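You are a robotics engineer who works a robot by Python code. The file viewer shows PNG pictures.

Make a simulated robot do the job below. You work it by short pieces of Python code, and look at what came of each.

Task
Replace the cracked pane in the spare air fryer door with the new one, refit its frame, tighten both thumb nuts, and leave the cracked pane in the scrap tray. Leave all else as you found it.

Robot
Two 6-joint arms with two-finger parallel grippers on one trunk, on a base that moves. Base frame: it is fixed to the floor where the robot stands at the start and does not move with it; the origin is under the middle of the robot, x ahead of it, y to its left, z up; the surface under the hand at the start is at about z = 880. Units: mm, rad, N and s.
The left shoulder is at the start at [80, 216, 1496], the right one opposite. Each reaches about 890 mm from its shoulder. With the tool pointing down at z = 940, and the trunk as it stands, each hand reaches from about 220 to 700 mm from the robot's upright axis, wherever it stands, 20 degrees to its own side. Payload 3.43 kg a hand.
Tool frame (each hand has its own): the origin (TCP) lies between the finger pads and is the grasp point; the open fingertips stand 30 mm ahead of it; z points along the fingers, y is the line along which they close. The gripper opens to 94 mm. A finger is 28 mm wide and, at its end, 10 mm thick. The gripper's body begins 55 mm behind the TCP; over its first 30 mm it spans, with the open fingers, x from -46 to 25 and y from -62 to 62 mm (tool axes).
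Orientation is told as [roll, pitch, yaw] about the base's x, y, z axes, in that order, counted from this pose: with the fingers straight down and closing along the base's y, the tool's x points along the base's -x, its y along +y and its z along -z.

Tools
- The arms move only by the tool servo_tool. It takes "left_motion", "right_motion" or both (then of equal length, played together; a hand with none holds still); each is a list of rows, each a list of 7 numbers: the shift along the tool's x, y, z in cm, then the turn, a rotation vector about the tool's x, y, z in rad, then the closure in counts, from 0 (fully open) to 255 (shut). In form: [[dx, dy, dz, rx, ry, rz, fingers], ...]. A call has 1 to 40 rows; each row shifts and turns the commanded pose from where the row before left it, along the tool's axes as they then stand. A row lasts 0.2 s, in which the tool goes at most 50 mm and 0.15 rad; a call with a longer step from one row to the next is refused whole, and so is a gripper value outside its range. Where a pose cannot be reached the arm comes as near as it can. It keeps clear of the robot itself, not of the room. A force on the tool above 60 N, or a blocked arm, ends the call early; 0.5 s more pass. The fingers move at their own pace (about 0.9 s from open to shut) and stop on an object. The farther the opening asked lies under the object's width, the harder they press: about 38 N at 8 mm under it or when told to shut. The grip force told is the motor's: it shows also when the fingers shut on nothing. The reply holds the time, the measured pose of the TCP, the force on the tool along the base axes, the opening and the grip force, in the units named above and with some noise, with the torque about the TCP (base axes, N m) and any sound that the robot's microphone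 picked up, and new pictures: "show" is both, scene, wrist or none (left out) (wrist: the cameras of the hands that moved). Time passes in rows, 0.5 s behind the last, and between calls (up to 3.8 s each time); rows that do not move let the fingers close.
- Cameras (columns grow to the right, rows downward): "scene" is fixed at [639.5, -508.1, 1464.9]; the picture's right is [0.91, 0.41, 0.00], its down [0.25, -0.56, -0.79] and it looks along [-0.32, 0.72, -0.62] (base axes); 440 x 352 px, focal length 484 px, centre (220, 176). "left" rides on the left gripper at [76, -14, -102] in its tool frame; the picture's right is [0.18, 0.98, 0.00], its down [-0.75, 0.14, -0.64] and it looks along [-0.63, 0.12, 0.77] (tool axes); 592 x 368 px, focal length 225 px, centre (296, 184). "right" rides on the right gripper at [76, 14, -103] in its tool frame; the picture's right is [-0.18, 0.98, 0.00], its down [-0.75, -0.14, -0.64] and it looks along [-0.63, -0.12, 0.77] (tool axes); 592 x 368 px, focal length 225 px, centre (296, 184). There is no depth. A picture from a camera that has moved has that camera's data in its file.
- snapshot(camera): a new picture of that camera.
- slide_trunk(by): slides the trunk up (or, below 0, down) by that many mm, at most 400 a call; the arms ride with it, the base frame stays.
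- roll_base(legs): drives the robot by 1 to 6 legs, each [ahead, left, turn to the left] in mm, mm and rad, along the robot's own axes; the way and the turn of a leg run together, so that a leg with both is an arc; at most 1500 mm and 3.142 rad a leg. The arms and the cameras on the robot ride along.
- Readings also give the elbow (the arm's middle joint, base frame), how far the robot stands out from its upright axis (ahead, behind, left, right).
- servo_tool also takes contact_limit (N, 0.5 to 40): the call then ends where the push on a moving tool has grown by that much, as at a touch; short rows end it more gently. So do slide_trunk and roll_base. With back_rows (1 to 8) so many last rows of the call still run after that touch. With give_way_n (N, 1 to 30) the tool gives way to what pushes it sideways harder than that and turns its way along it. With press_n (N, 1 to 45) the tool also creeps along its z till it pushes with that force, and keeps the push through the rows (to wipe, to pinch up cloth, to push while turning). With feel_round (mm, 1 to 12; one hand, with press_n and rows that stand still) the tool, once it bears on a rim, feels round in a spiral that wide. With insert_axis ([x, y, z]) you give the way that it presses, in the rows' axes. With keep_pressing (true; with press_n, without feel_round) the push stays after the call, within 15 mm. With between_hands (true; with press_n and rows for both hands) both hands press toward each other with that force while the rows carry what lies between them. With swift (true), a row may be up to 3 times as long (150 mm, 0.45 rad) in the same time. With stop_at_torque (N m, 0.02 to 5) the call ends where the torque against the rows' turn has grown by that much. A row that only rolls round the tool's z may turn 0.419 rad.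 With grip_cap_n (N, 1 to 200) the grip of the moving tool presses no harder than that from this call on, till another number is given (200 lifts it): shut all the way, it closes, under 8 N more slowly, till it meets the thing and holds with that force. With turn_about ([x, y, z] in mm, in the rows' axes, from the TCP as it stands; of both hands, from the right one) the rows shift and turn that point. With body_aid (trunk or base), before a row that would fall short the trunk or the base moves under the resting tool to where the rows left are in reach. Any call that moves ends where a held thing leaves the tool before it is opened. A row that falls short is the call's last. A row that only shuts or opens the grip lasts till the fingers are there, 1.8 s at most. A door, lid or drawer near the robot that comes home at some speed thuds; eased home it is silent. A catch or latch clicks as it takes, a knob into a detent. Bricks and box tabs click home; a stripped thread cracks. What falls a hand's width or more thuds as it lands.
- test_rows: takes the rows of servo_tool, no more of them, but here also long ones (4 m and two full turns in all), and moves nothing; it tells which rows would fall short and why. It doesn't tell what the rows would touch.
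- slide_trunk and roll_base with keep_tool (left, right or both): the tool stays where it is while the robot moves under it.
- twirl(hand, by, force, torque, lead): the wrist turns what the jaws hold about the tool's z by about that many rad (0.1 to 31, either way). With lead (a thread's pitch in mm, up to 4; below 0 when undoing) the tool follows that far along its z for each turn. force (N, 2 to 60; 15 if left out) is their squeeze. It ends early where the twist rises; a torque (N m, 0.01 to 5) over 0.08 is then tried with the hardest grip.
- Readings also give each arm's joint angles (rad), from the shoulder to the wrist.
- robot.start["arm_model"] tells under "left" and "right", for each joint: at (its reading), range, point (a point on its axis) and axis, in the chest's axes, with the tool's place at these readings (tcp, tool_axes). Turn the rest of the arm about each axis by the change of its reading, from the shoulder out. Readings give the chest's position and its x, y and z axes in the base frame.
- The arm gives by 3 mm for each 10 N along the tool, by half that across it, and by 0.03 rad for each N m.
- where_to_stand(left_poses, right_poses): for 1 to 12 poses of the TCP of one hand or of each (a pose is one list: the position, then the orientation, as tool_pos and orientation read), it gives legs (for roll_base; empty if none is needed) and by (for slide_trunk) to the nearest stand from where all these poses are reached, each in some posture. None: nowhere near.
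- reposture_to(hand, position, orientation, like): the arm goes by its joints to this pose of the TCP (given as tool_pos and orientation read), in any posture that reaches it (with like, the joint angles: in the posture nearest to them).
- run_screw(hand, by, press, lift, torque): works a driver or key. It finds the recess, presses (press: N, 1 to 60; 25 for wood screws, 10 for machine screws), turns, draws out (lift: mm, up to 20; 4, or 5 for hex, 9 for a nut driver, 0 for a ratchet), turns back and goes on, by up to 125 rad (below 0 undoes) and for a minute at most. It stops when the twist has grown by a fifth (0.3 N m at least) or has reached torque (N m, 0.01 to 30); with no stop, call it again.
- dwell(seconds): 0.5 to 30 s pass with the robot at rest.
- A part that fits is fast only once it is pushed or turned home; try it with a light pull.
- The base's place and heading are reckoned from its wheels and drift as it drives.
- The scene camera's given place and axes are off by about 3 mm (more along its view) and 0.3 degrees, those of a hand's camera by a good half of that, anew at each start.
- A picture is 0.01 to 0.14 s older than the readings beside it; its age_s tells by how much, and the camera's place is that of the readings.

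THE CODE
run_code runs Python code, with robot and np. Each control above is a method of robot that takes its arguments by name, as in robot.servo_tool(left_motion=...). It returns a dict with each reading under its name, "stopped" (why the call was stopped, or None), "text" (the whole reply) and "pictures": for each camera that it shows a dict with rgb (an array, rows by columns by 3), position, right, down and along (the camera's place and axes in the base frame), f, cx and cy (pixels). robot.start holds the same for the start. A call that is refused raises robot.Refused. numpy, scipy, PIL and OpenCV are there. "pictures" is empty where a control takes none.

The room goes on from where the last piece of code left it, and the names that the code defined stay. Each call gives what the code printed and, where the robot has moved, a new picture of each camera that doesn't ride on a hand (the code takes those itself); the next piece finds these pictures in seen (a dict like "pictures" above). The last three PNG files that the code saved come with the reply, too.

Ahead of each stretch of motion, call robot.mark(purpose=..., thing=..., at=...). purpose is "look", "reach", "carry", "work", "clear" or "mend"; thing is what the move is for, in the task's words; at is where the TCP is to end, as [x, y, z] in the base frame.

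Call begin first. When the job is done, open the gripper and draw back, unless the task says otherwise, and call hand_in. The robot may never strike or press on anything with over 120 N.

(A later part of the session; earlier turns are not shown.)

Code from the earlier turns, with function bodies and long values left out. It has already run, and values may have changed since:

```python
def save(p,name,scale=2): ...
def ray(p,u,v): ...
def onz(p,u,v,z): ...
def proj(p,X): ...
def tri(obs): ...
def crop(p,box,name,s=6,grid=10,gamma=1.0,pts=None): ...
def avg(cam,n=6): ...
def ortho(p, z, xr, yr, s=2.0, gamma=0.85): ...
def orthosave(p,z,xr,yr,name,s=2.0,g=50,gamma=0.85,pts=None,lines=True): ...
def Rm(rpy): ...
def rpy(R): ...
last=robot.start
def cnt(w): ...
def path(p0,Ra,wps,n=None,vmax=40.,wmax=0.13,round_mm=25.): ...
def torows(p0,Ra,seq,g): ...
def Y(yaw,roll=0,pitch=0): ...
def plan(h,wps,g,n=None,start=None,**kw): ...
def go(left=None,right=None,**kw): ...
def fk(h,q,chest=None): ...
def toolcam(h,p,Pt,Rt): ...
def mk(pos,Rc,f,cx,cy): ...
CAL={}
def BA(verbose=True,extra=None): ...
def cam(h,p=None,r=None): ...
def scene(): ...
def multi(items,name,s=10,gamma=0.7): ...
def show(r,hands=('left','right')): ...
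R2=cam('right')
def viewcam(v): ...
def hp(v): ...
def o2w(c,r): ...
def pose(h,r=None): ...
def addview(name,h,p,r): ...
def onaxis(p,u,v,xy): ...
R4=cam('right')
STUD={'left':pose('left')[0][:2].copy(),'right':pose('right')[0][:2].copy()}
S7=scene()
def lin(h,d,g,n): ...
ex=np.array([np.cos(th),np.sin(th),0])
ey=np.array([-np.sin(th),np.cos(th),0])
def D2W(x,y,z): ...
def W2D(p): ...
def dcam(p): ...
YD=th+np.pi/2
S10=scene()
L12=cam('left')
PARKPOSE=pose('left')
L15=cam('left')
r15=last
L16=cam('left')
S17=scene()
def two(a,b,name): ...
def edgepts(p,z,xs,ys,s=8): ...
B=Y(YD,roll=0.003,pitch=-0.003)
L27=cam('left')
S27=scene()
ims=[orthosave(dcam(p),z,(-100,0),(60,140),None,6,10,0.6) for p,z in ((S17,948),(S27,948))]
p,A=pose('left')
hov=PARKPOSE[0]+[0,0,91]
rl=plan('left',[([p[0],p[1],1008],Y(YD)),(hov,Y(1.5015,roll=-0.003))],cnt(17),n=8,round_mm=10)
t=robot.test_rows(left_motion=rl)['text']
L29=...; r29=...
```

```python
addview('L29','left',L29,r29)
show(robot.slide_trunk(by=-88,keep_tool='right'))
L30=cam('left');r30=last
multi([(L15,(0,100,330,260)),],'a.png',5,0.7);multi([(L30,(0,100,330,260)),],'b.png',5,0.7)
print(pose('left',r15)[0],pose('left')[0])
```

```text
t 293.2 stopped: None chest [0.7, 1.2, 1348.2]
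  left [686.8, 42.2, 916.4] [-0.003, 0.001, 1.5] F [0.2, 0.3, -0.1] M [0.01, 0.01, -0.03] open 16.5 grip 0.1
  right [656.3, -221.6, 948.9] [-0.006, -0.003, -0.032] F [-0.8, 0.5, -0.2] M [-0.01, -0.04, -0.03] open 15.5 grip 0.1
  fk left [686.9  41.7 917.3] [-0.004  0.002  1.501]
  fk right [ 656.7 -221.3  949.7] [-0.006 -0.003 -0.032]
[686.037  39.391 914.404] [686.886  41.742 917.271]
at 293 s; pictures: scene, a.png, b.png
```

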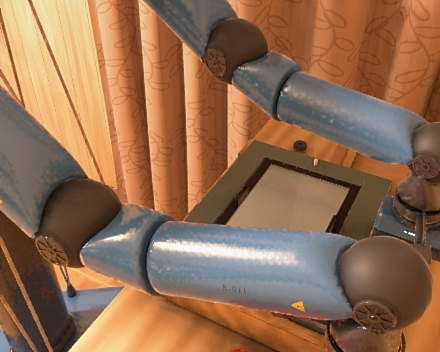

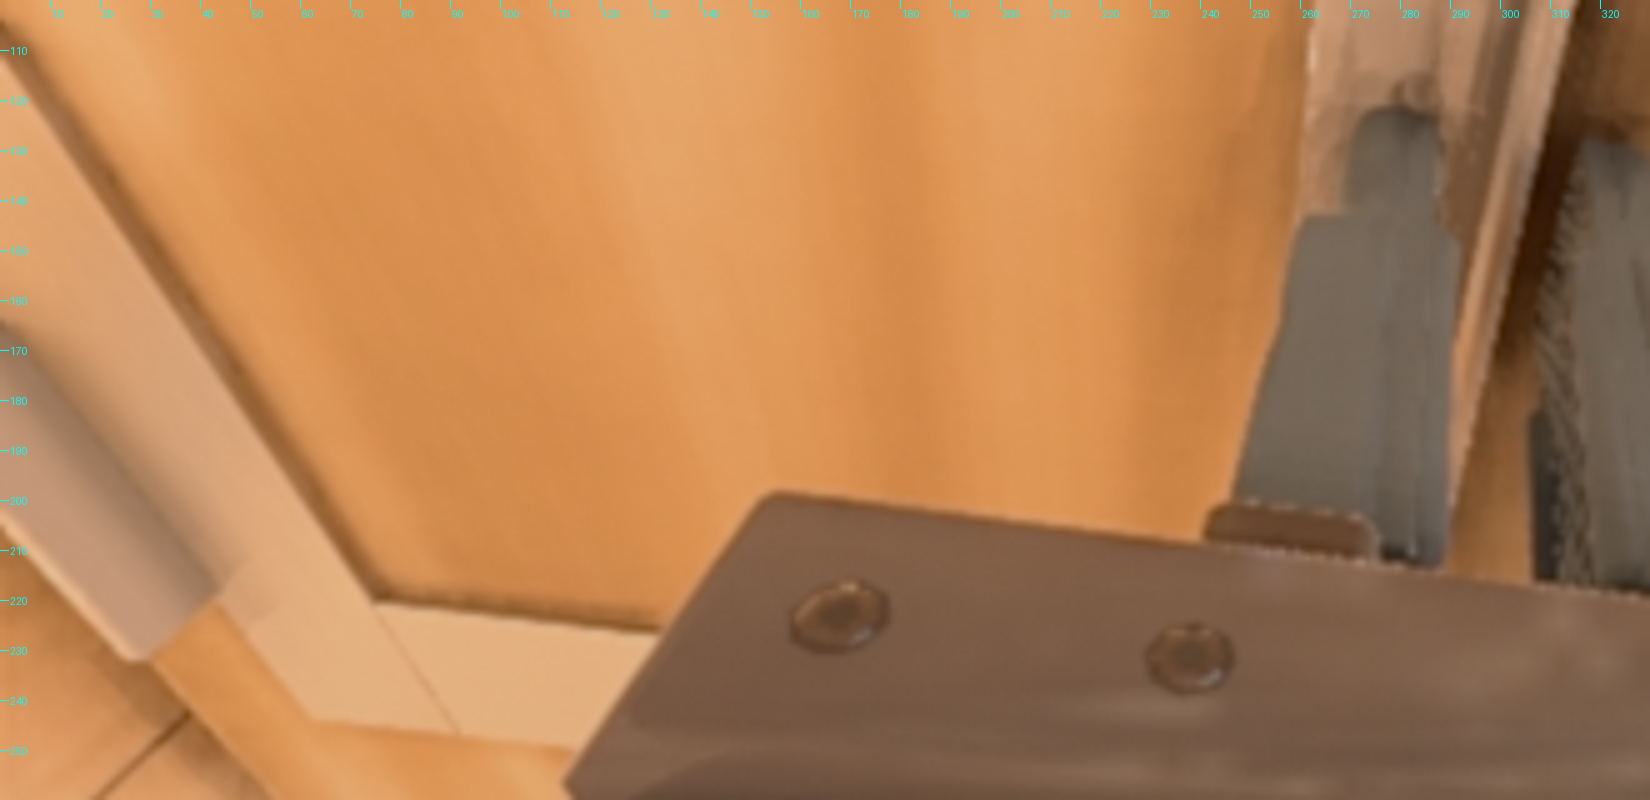

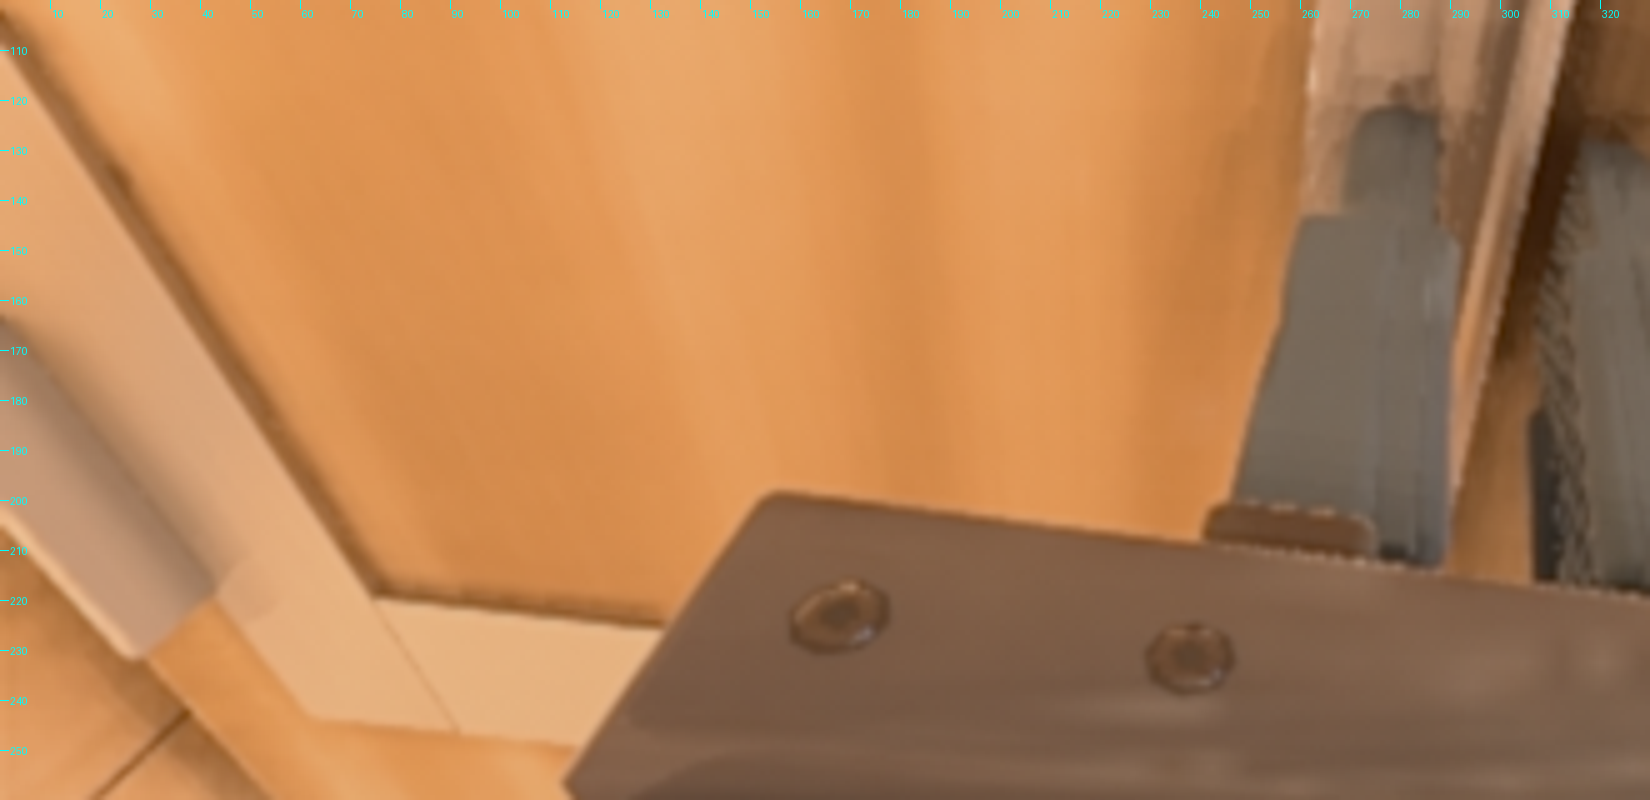

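```python
p,A=pose('left');q,B=pose('left',r15)
B=Y(1.5012,roll=-0.002,pitch=0.0)
rl=torows(p,A,[((p+q)/2,B),(q+[0.3,0,-0.2],B)],cnt(17))+[[0]*6+[255]]
go(rl)
L31=cam('left');r31=last
robot.mark(purpose='carry',thing='frame',at=[397.4,49.1,984])
show(robot.slide_trunk(by=1495.8-last['chest position'][2]))
L32=cam('left');R32=cam('right');r32=last
multi([(L12,(0,130,170,260)),(L32,(0,130,170,260))],'a.png',5,0.7)
multi([(L12,(250,0,350,160)),(L32,(250,0,350,160))],'b.png',6,0.7)
save(R32,'c.png')
```

```text
t 294.5 stopped: None chest [0.6, 1.1, 1348.1]
  left [686.1, 38.4, 912.3] [-0.001, 0.001, 1.5] F [-0.4, 1.0, -0.3] M [-0.02, 0.04, 0.02] open 2.7 grip 38.1
  | left joints allow a turn about the tool's z of: [4.712, -1.222]
  fk left [686.6  38.8 913.9] [-0.002  0.002  1.501]
t 296.8 stopped: None chest [1.2, 0.7, 1497.2]
  left [686.3, 37.7, 1060.5] [-0.002, -0.001, 1.501] F [-0.4, 0.0, -4.3] M [0.01, 0.33, 0.0] open 2.7 grip 38.1
  right [656.7, -222.5, 1096.0] [-0.006, -0.001, -0.032] F [-0.1, -0.7, 0.3] M [0.0, 0.01, 0.0] open 15.5 grip 0.1
  fk left [ 686.4   38.3 1062.1] [-0.003 -0.002  1.502]
  fk right [ 656.6 -222.  1096.6] [-0.006 -0.001 -0.032]
at 297 s; pictures: scene, a.png, b.png, c.png
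```

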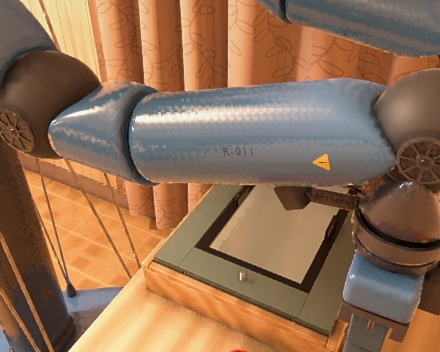

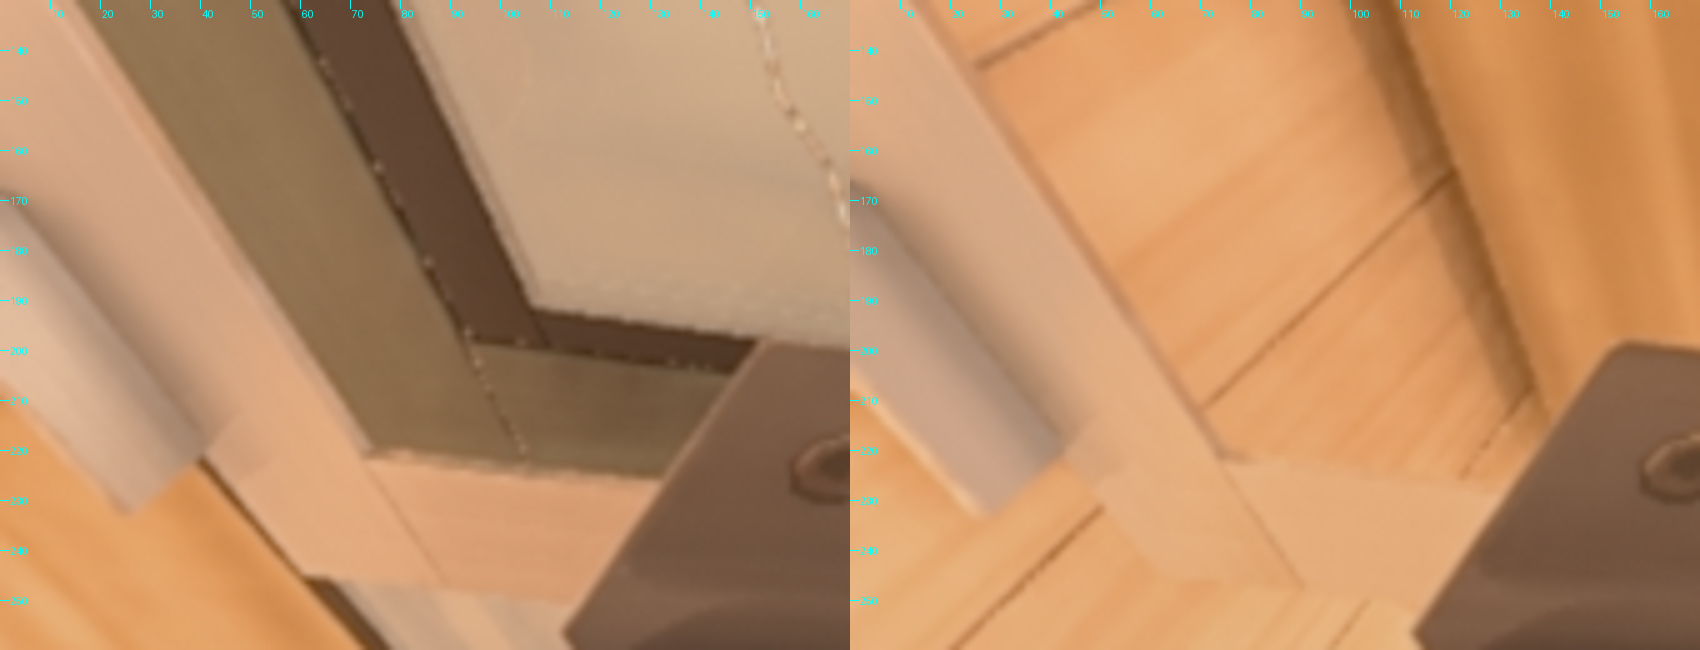

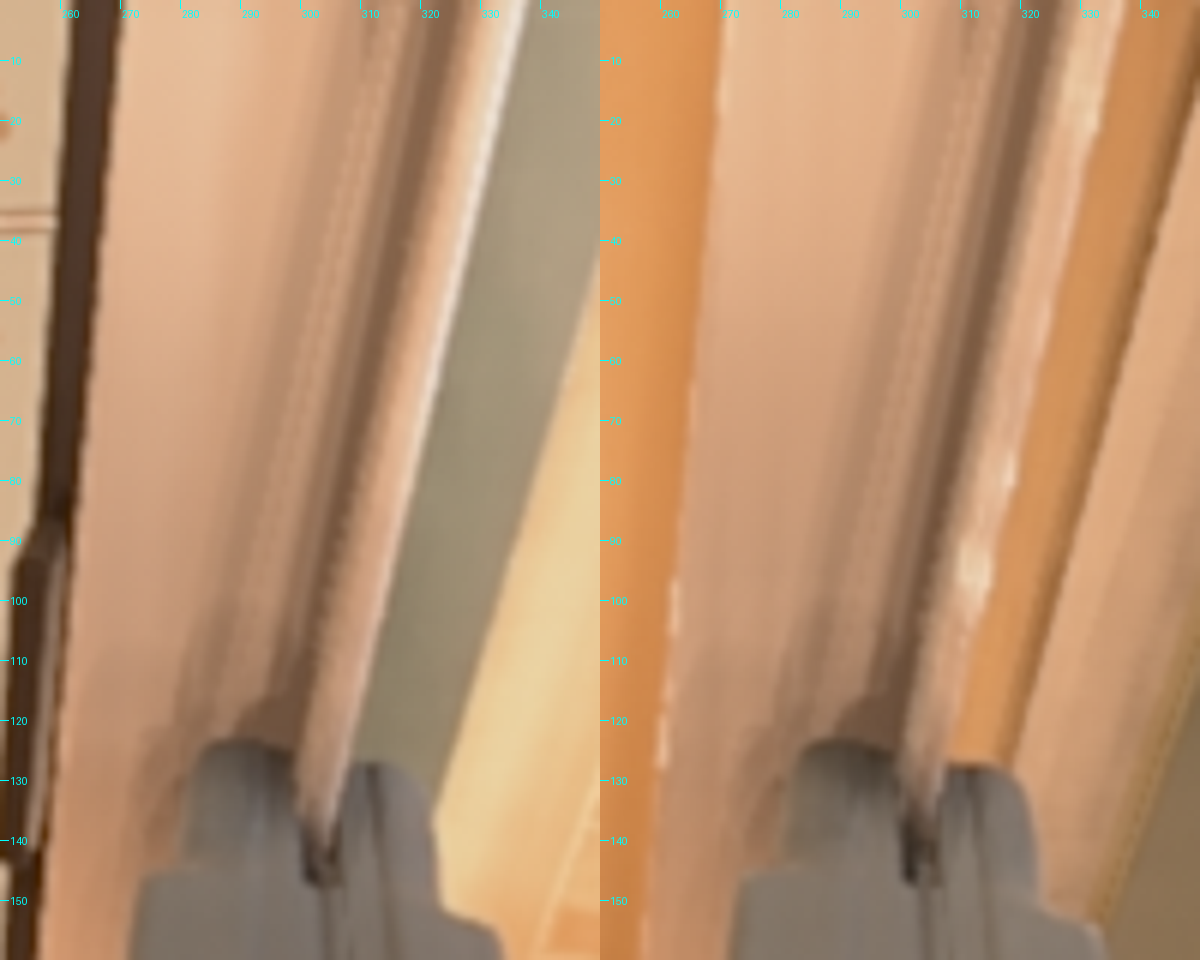

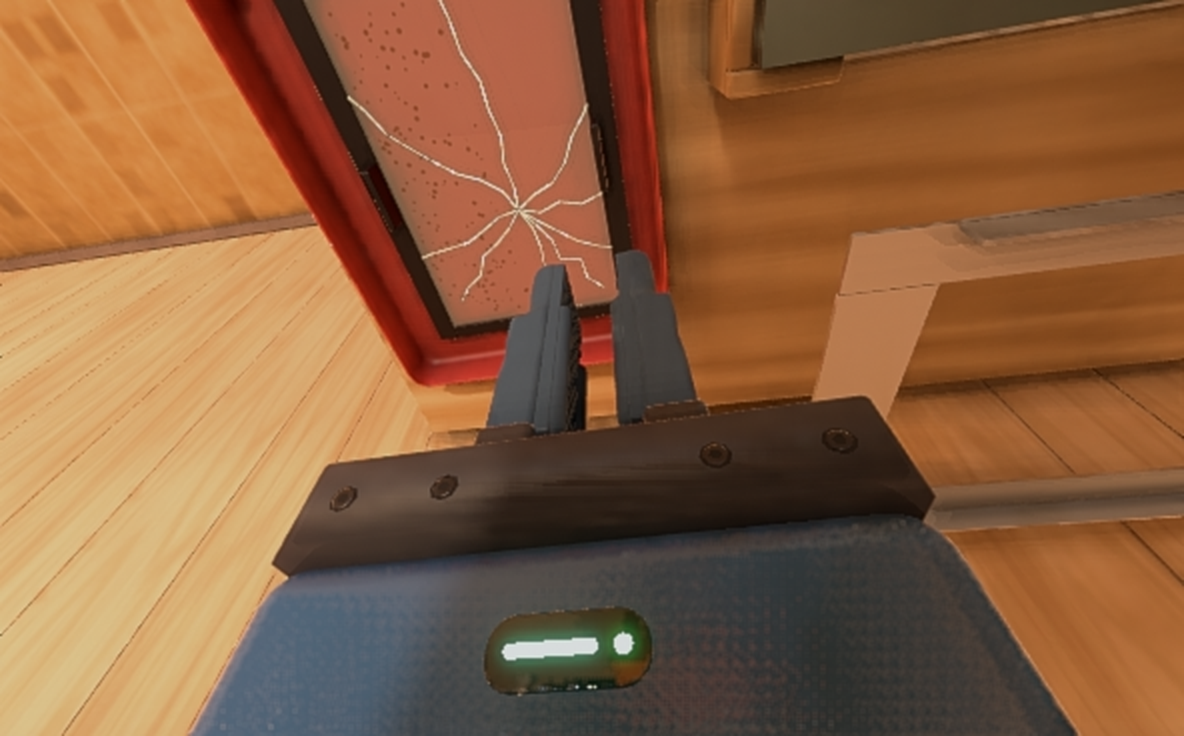

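```python
Rl=Y(1.502,roll=-0.012)
hov=np.array([397.2,48.3,1004.5])
rl=plan('left',[(D2W(20,3,1032),Rl),([hov[0],hov[1],1022],Rl),(hov,Rl)],255,n=18,round_mm=10)
rr=plan('right',[([445,-244,965],Y(0)),([435,-245.4,940],Y(0))],cnt(44),n=18,round_mm=20)
t=robot.test_rows(left_motion=rl,right_motion=rr)['text'];print(t)
if t.startswith('every'):
    go(rl,rr)
    L33=cam('left');R33=cam('right');r33=last;S33=scene()
    crop(S33,(160,100,410,345),'a.png',5,20,0.8)
    crop(R33,(250,90,350,190),'b.png',8,10,0.6,pts=[[435,-245.4,894]])
    save(L33,'c.png')
```

```text
every row is in reach
t 300.9 stopped: None chest [0.7, 0.6, 1497.3]
  left [395.6, 46.8, 1002.5] [-0.007, 0.002, 1.503] F [-0.4, 0.3, -2.2] M [0.04, 0.33, 0.0] open 2.7 grip 38.1
  right [433.9, -245.1, 937.6] [0.0, 0.0, 0.002] F [-0.2, 0.1, -0.3] M [0.06, 0.0, 0.02] open 43.6 grip 0.0
  | left joints allow a turn about the tool's z of: [4.887, -0.873]
  | right joints allow a turn about the tool's z of: [2.967, -2.793]
  fk left [ 396.2   47.3 1003.9] [-0.008  0.002  1.503]
  fk right [ 434.6 -244.3  939.3] [-0.    -0.001  0.002]
at 301 s; pictures: scene, a.png, b.png, c.png
```

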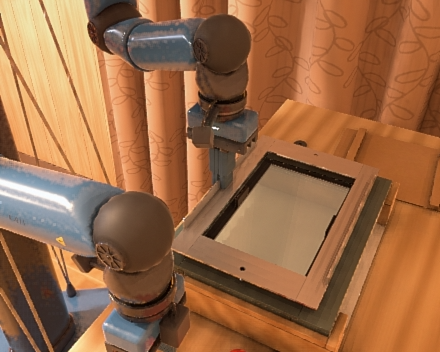

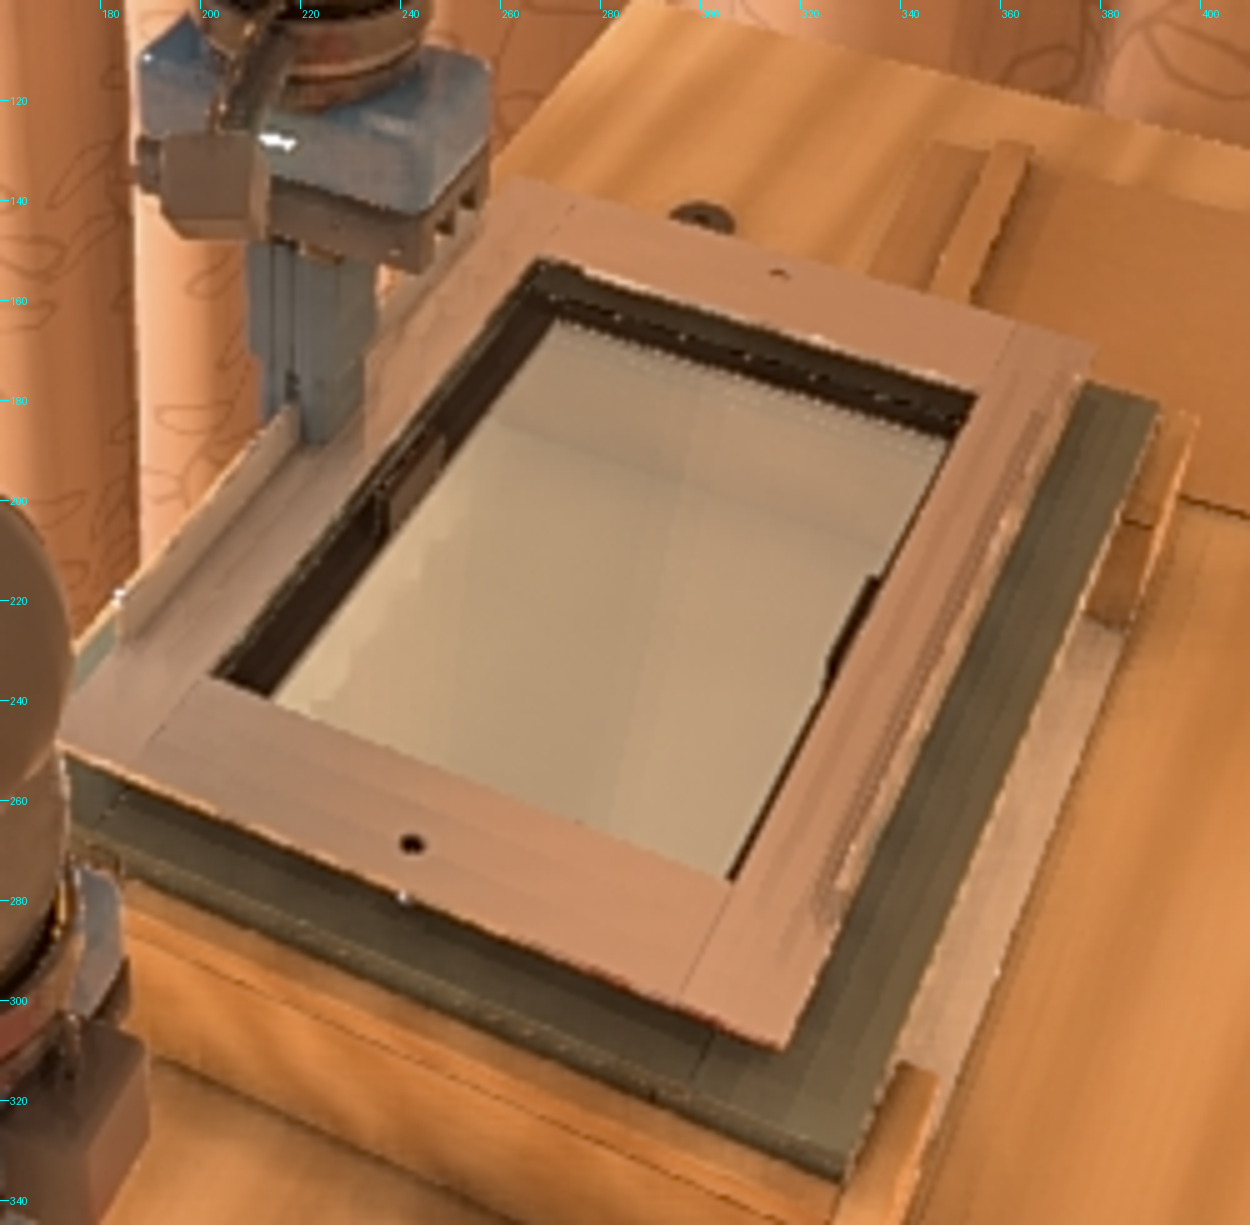

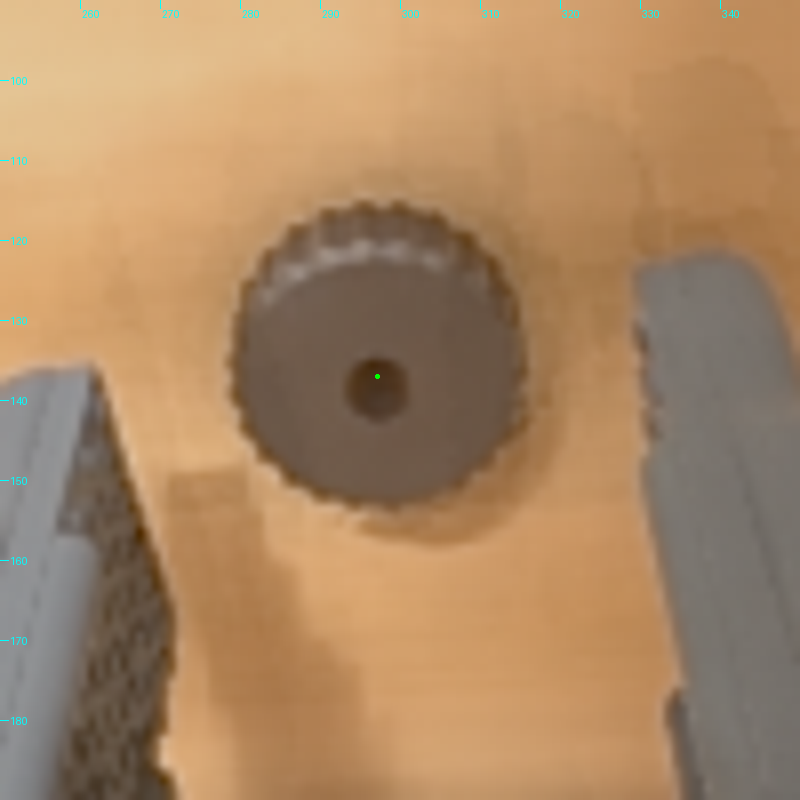

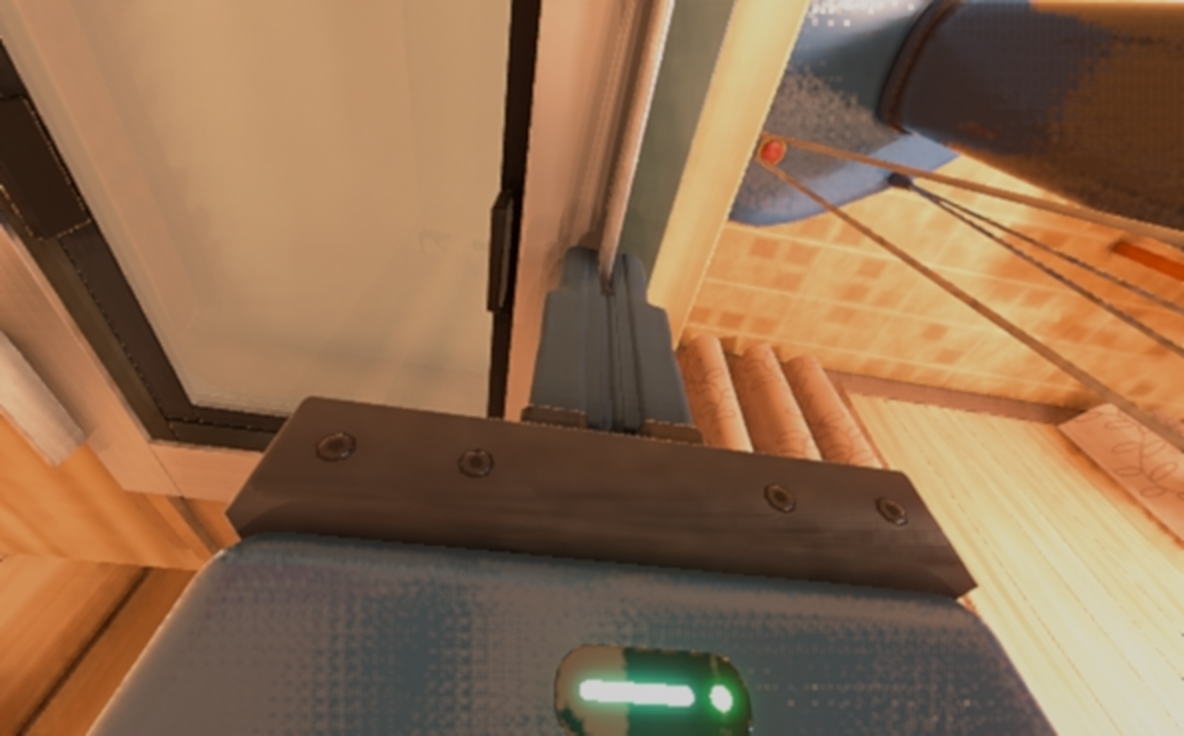

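```python
addview('L33','left',L33,r33)
n=onz(R33,297.1,138.6,893.8);print(n)
robot.mark(purpose='reach',thing='right thumb nut',at=[float(n[0]),float(n[1]),913.5])
go(right=plan('right',[([n[0],n[1],913.5],Y(0))],cnt(40),n=4))
R34=cam('right');r34=last
def intool(h,uv,z):
    c=CAL['c'][h]; cc=mk(c[0],c[1],225.3,296,184); o,d=ray(cc,*uv); return o+d*(z-o[2])/d[2]
multi([(R2,(265,115,335,185)),(R4,(265,115,335,185)),(R34,(265,115,335,185))],'a.png',8,0.6)
```

```text
[ 436.342 -245.69   893.8  ]
t 302.1 stopped: None chest [1.3, -1.3, 1496.9]
  right [436.8, -245.5, 913.3] [0.0, 0.002, 0.002] F [0.0, -0.4, -0.2] M [0.0, 0.01, 0.0] open 39.6 grip 0.0
  | right joints allow a turn about the tool's z of: [2.967, -2.793]
  fk right [ 436.6 -246.6  913.9] [0.    0.002 0.001]
at 302 s; pictures: scene, a.png
```

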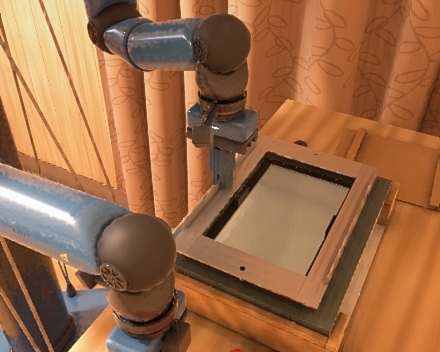

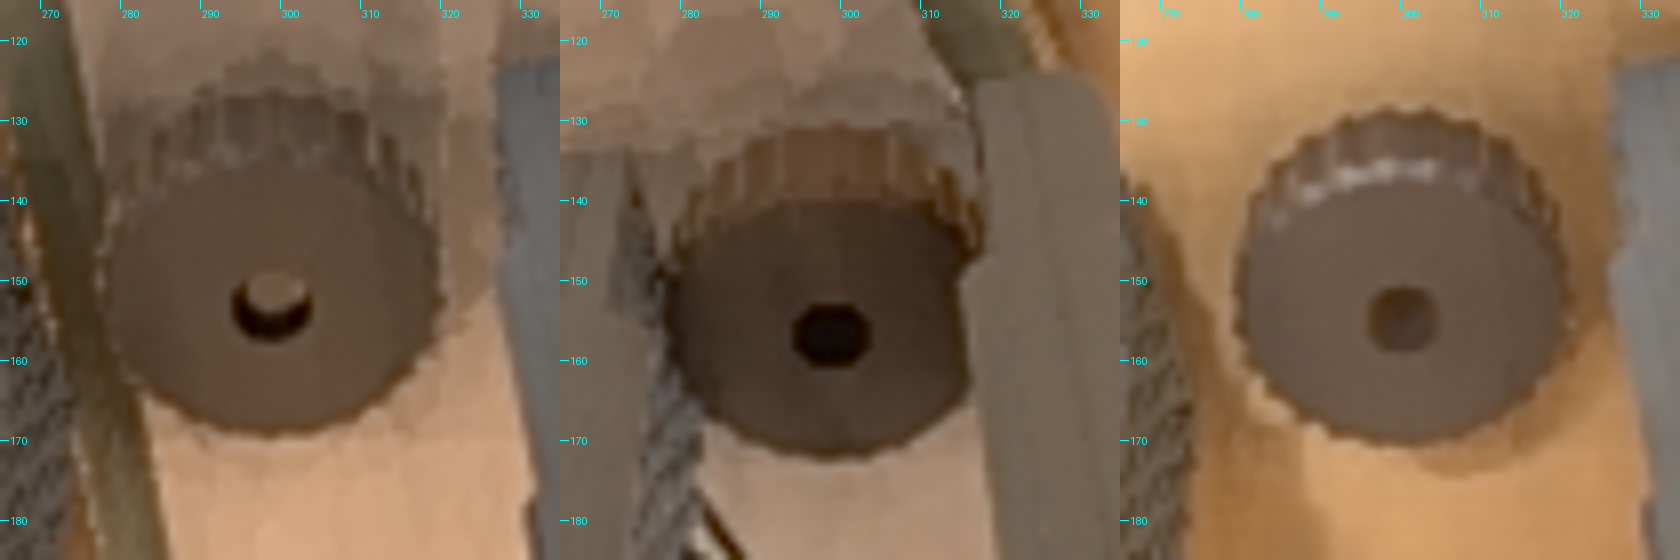

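```python
print(intool('right',(300.3,154.9),19.8))
go(right=[[0]*6+[255]])
R35=cam('right');r35=last
p,A=pose('right')
robot.mark(purpose='carry',thing='right thumb nut',at=[493.6,-104.3,995])
rr=plan('right',[([p[0]+8,p[1]+10,1022],Y(0)),([520,-110,1022],Y(0))],255,n=11,round_mm=30)
t=robot.test_rows(right_motion=rr)['text'];print(t)
if t.startswith('every'):
    go(right=rr)
    R36=cam('right');r36=last
    crop(R36,(265,65,345,185),'a.png',10,10,0.7,pts=[[*STUD['right'],961.7]])
    save(R36,'b.png')
```

```text
[-0.054  0.987 19.8  ]
t 302.8 stopped: None chest [1.2, -1.2, 1496.9]
  right [437.2, -245.5, 913.8] [0.0, 0.002, 0.002] F [0.2, -0.5, -0.3] M [0.02, -0.01, 0.02] open 26.4 grip 38.1
  | right joints allow a turn about the tool's z of: [2.967, -2.793]
  fk right [ 437.  -246.5  914.4] [0.    0.002 0.001]
every row is in reach
t 305.5 stopped: None chest [1.2, -1.2, 1496.9]
  right [519.3, -109.3, 1021.9] [0.0, 0.002, 0.002] F [-0.4, 0.4, -0.4] M [-0.03, 0.03, 0.01] open 26.4 grip 38.7
  | right joints allow a turn about the tool's z of: [2.618, -3.142]
  fk right [ 519.5 -110.1 1022.3] [-0.     0.002  0.001]
at 305 s; pictures: scene, a.png, b.png
```

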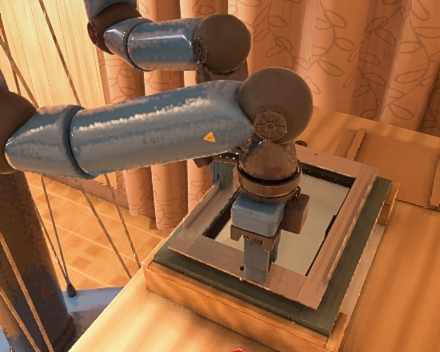

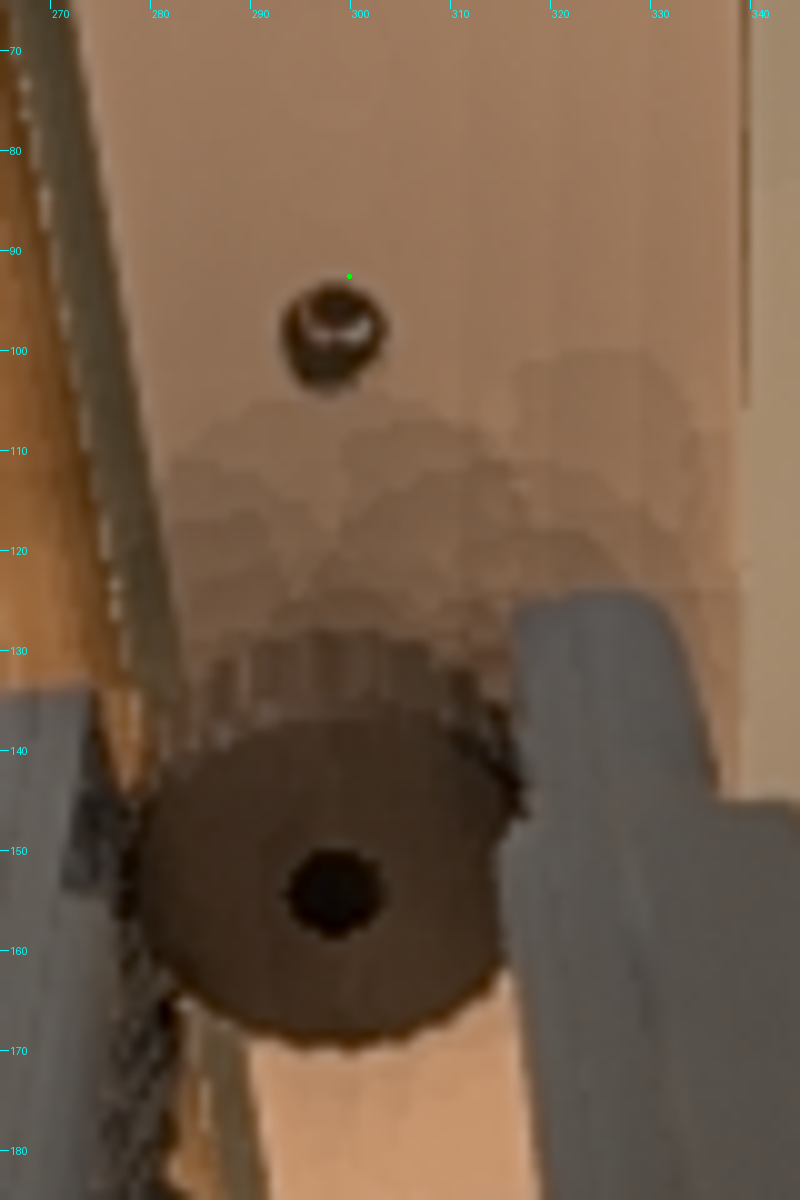

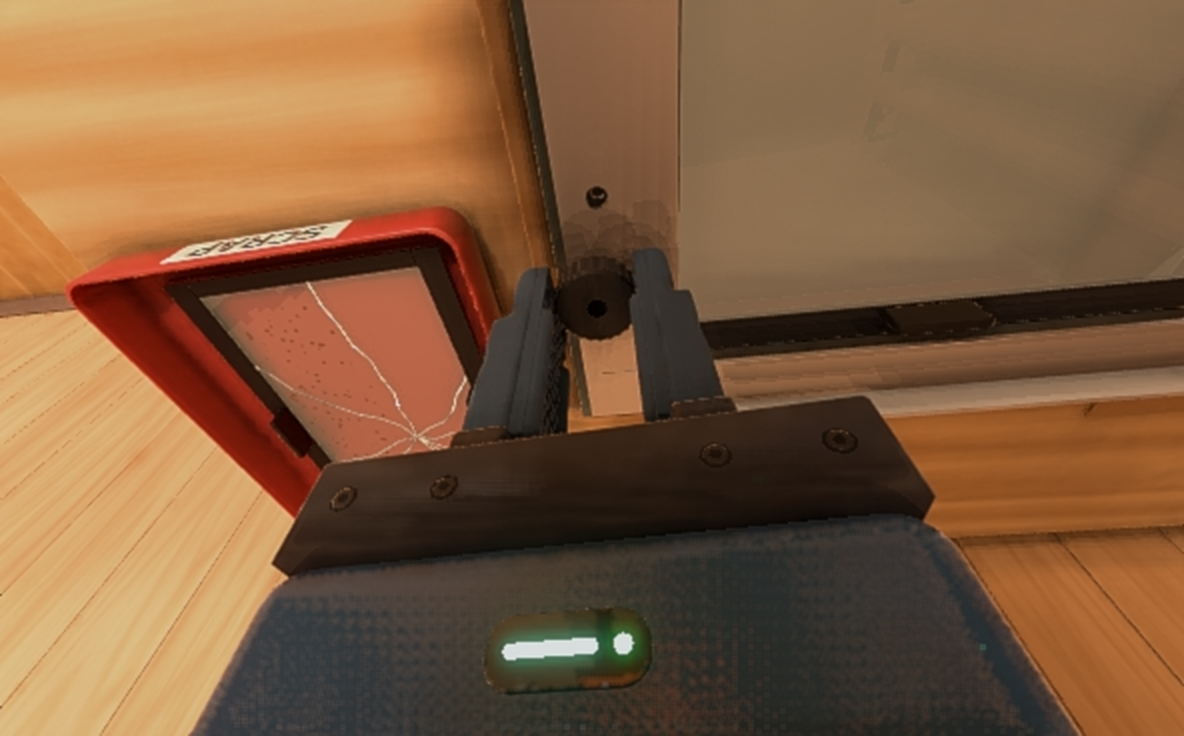

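```python
addview('R36','right',R36,r36)
R36=cam('right',avg('right',12))
crop(R36,(286,86,311,111),'a.png',32,5,0.8)
print('hole',W2D(onz(R36,298.2,98.5,969.5)),'stud',W2D(onz(R36,298.6,95.0,961.5)))
# edge based pose fit of the frame in scene pictures
from scipy.ndimage import map_coordinates
def edge_meas(p,A3,B3,n=25,w=3.0):
    img=p['rgb'].astype(float); out=[]
    a,b=proj(p,A3),proj(p,B3); t=(b-a)/np.linalg.norm(b-a); nn=np.array([-t[1],t[0]])
    for f in np.linspace(0,1,n):
        c=a+(b-a)*f; ss=np.arange(-w,w+0.01,0.1)
        prof=np.mean([[map_coordinates(img[...,k],[c[1]+t[1]*d+nn[1]*ss-0.5,c[0]+t[0]*d+nn[0]*ss-0.5],order=1) for k in range(3)] for d in (-1.5,-0.5,0.5,1.5)],0)
        g=np.linalg.norm(np.gradient(prof,axis=1),axis=0); g=np.convolve(g,np.ones(7)/7,'same'); i=g.argmax()
        m=(np.abs(ss-ss[i])<1.0); out.append((c+nn*(ss[m]@g[m]/g[m].sum()),g[i]))
    return out
for nm,p,z in (('S7',S7,950.5),('S10',S10,950.5),('S33',S33,969.8)):
    orthosave(dcam(p),z,(-130,130),(-180,180),'%s.png'%nm,4,20,0.8) if nm!='S7' else None
```

```text
hole [   1.188 -147.515  969.5  ] stud [   1.469 -147.211  961.5  ]
at 305 s; pictures: a.png, S10.png, S33.png
```

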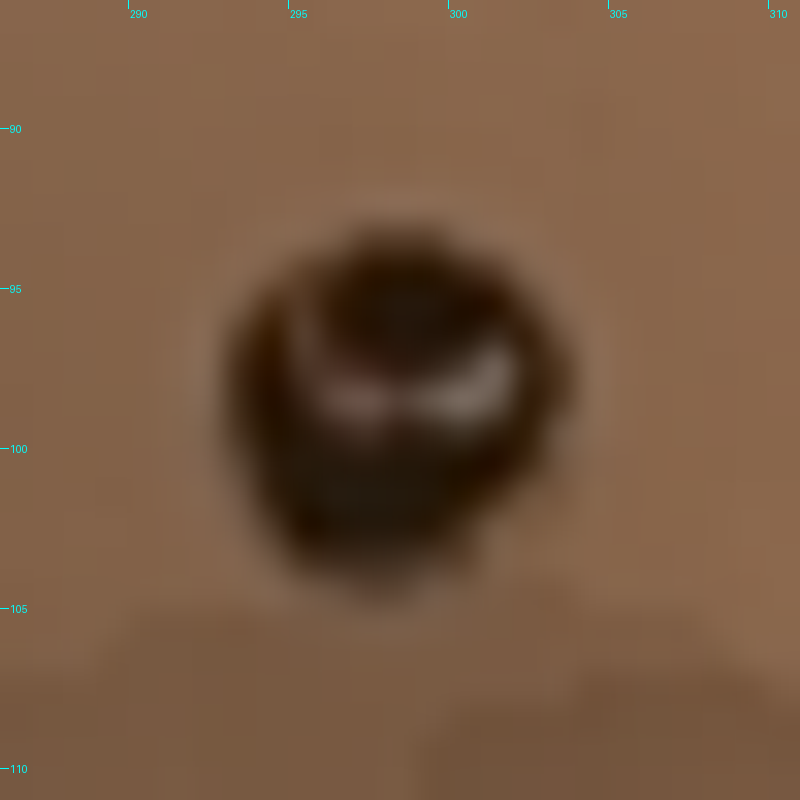

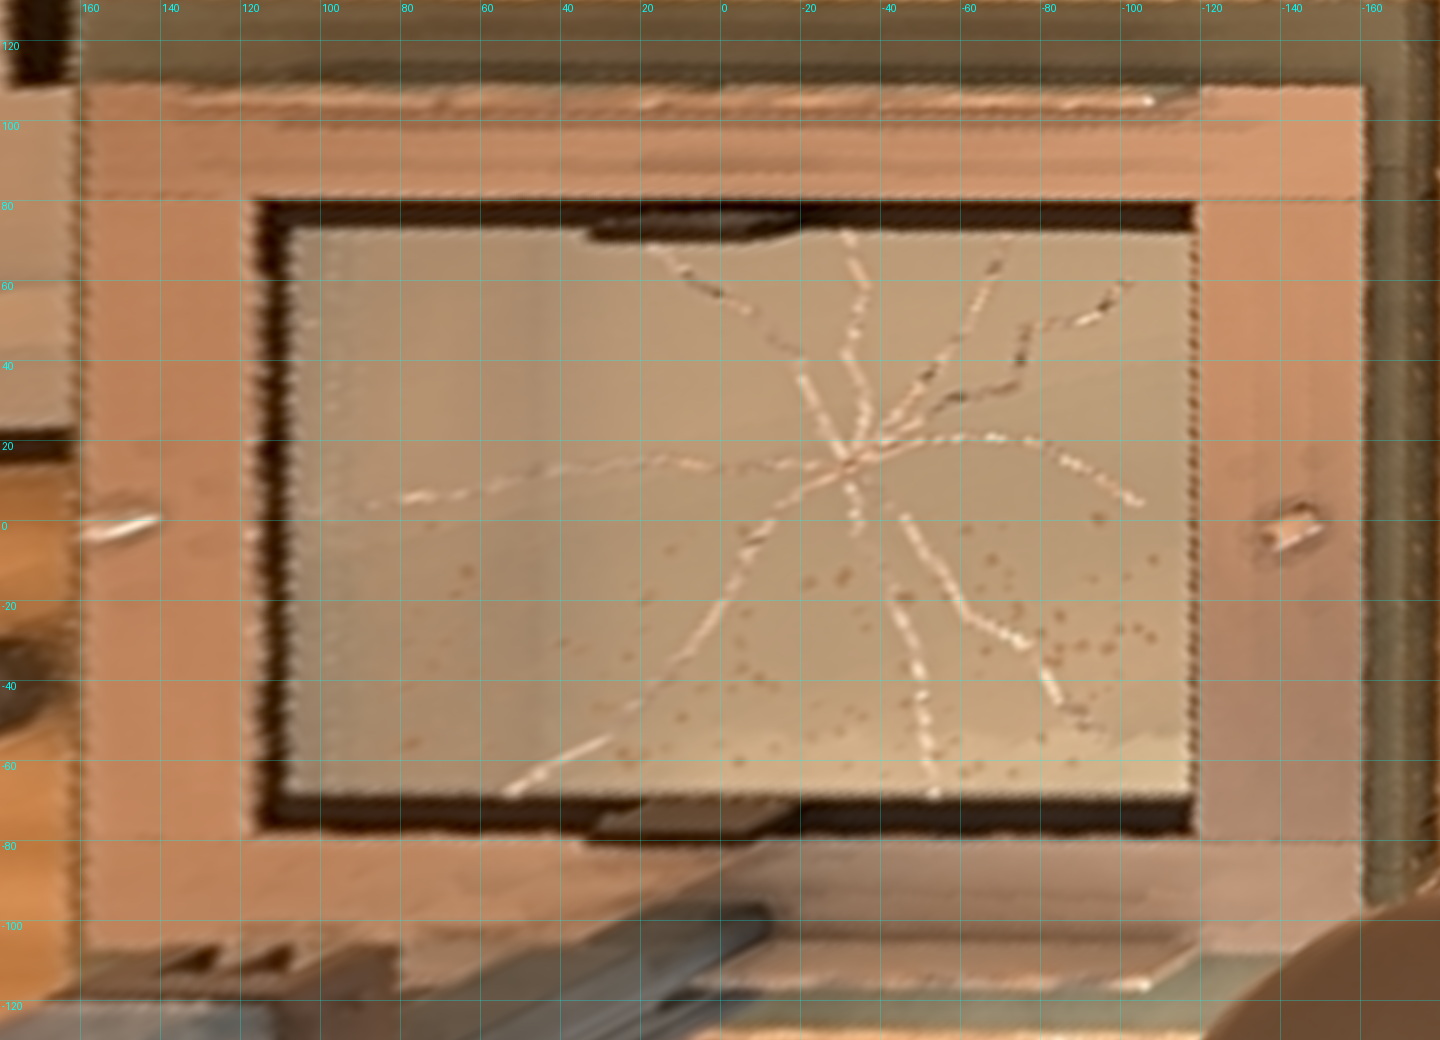

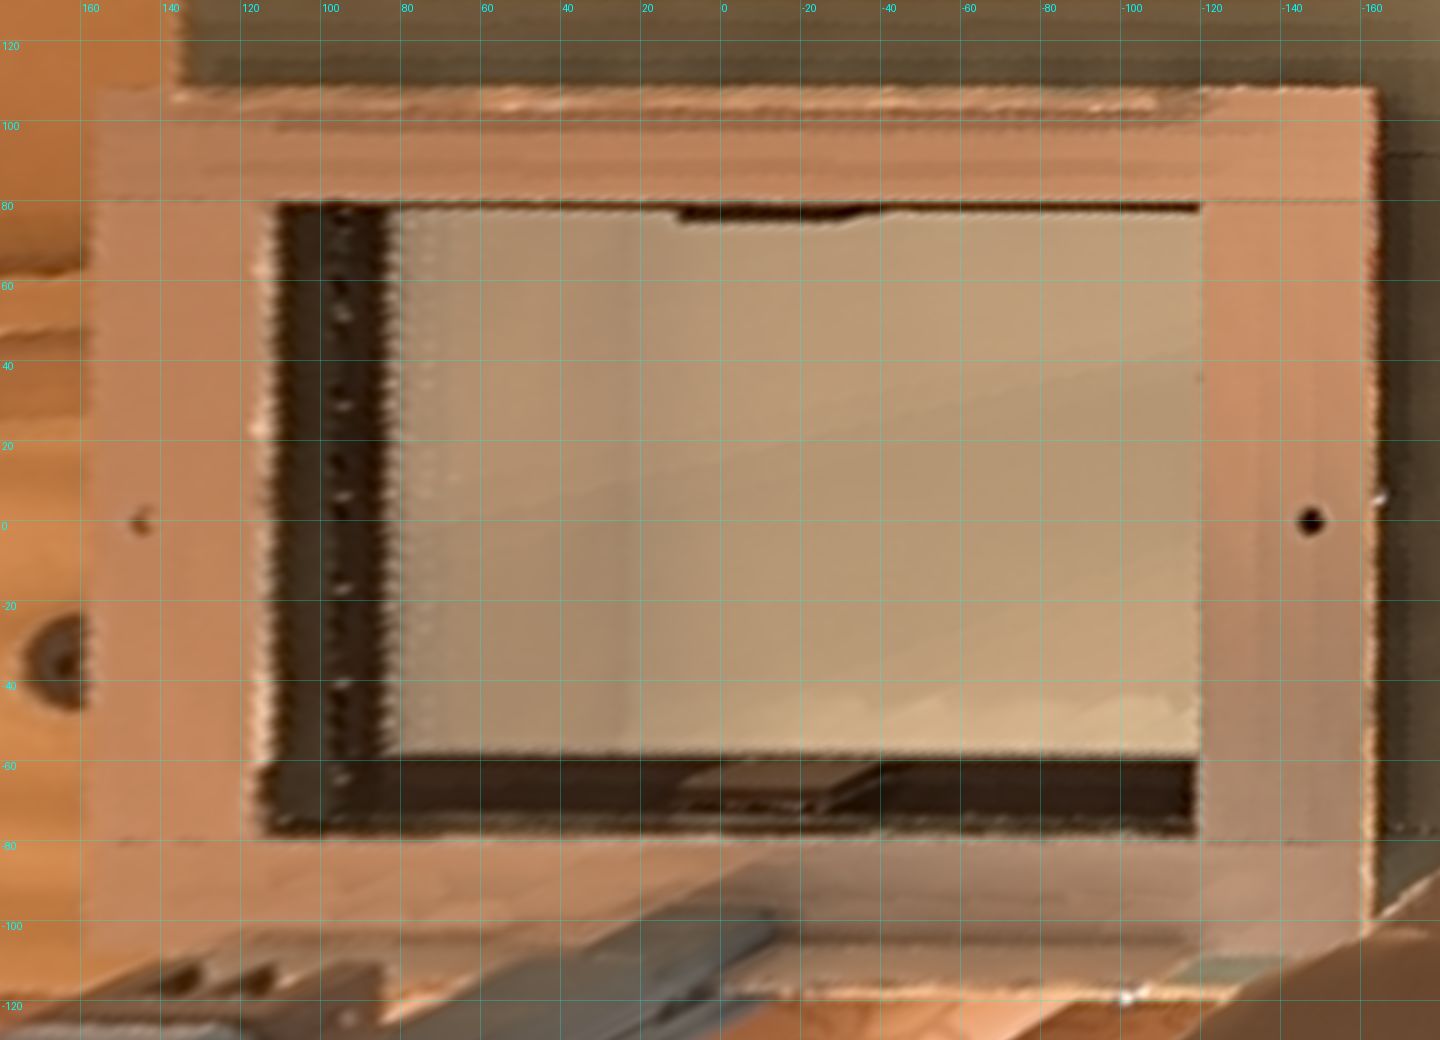

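```python
robot.mark(purpose='carry',thing='frame',at=[397.2,48.3,984])
p,A=pose('left');print(W2D(p),rpy(A))
a=rpy(A);B=Y(a[2]-0.003,roll=a[0]-0.010,pitch=a[1]-0.001)
q=p+ex*0.5+ey*0.6
go(torows(p,A,[(q+[0,0,-1.5],B),(q+[0,0,-3.2],B),(q+[0,0,-4.7],B)],255),contact_limit=3)
print(W2D(pose('left')[0]))
R37=cam('right',avg('right',10));S37=scene();r37=last
crop(R37,(286,86,311,111),'a.png',32,5,0.8)
orthosave(dcam(S37),965.5,(-130,130),(-180,180),'b.png',4,20,0.8);
```

```text
[-107.35    -2.413 1003.948] [-0.009  0.002  1.502]
t 306.5 stopped: None chest [1.4, -1.2, 1496.9]
  left [397.3, 47.6, 998.9] [-0.018, 0.001, 1.503] F [0.7, -0.1, -2.2] M [0.01, 0.29, 0.0] open 2.7 grip 37.7
  | left joints allow a turn about the tool's z of: [4.887, -0.873]
  fk left [397.7  46.8 999.3] [-0.018  0.001  1.502]
[-106.169   -1.875  999.314]
at 307 s; pictures: scene, a.png, b.png
```

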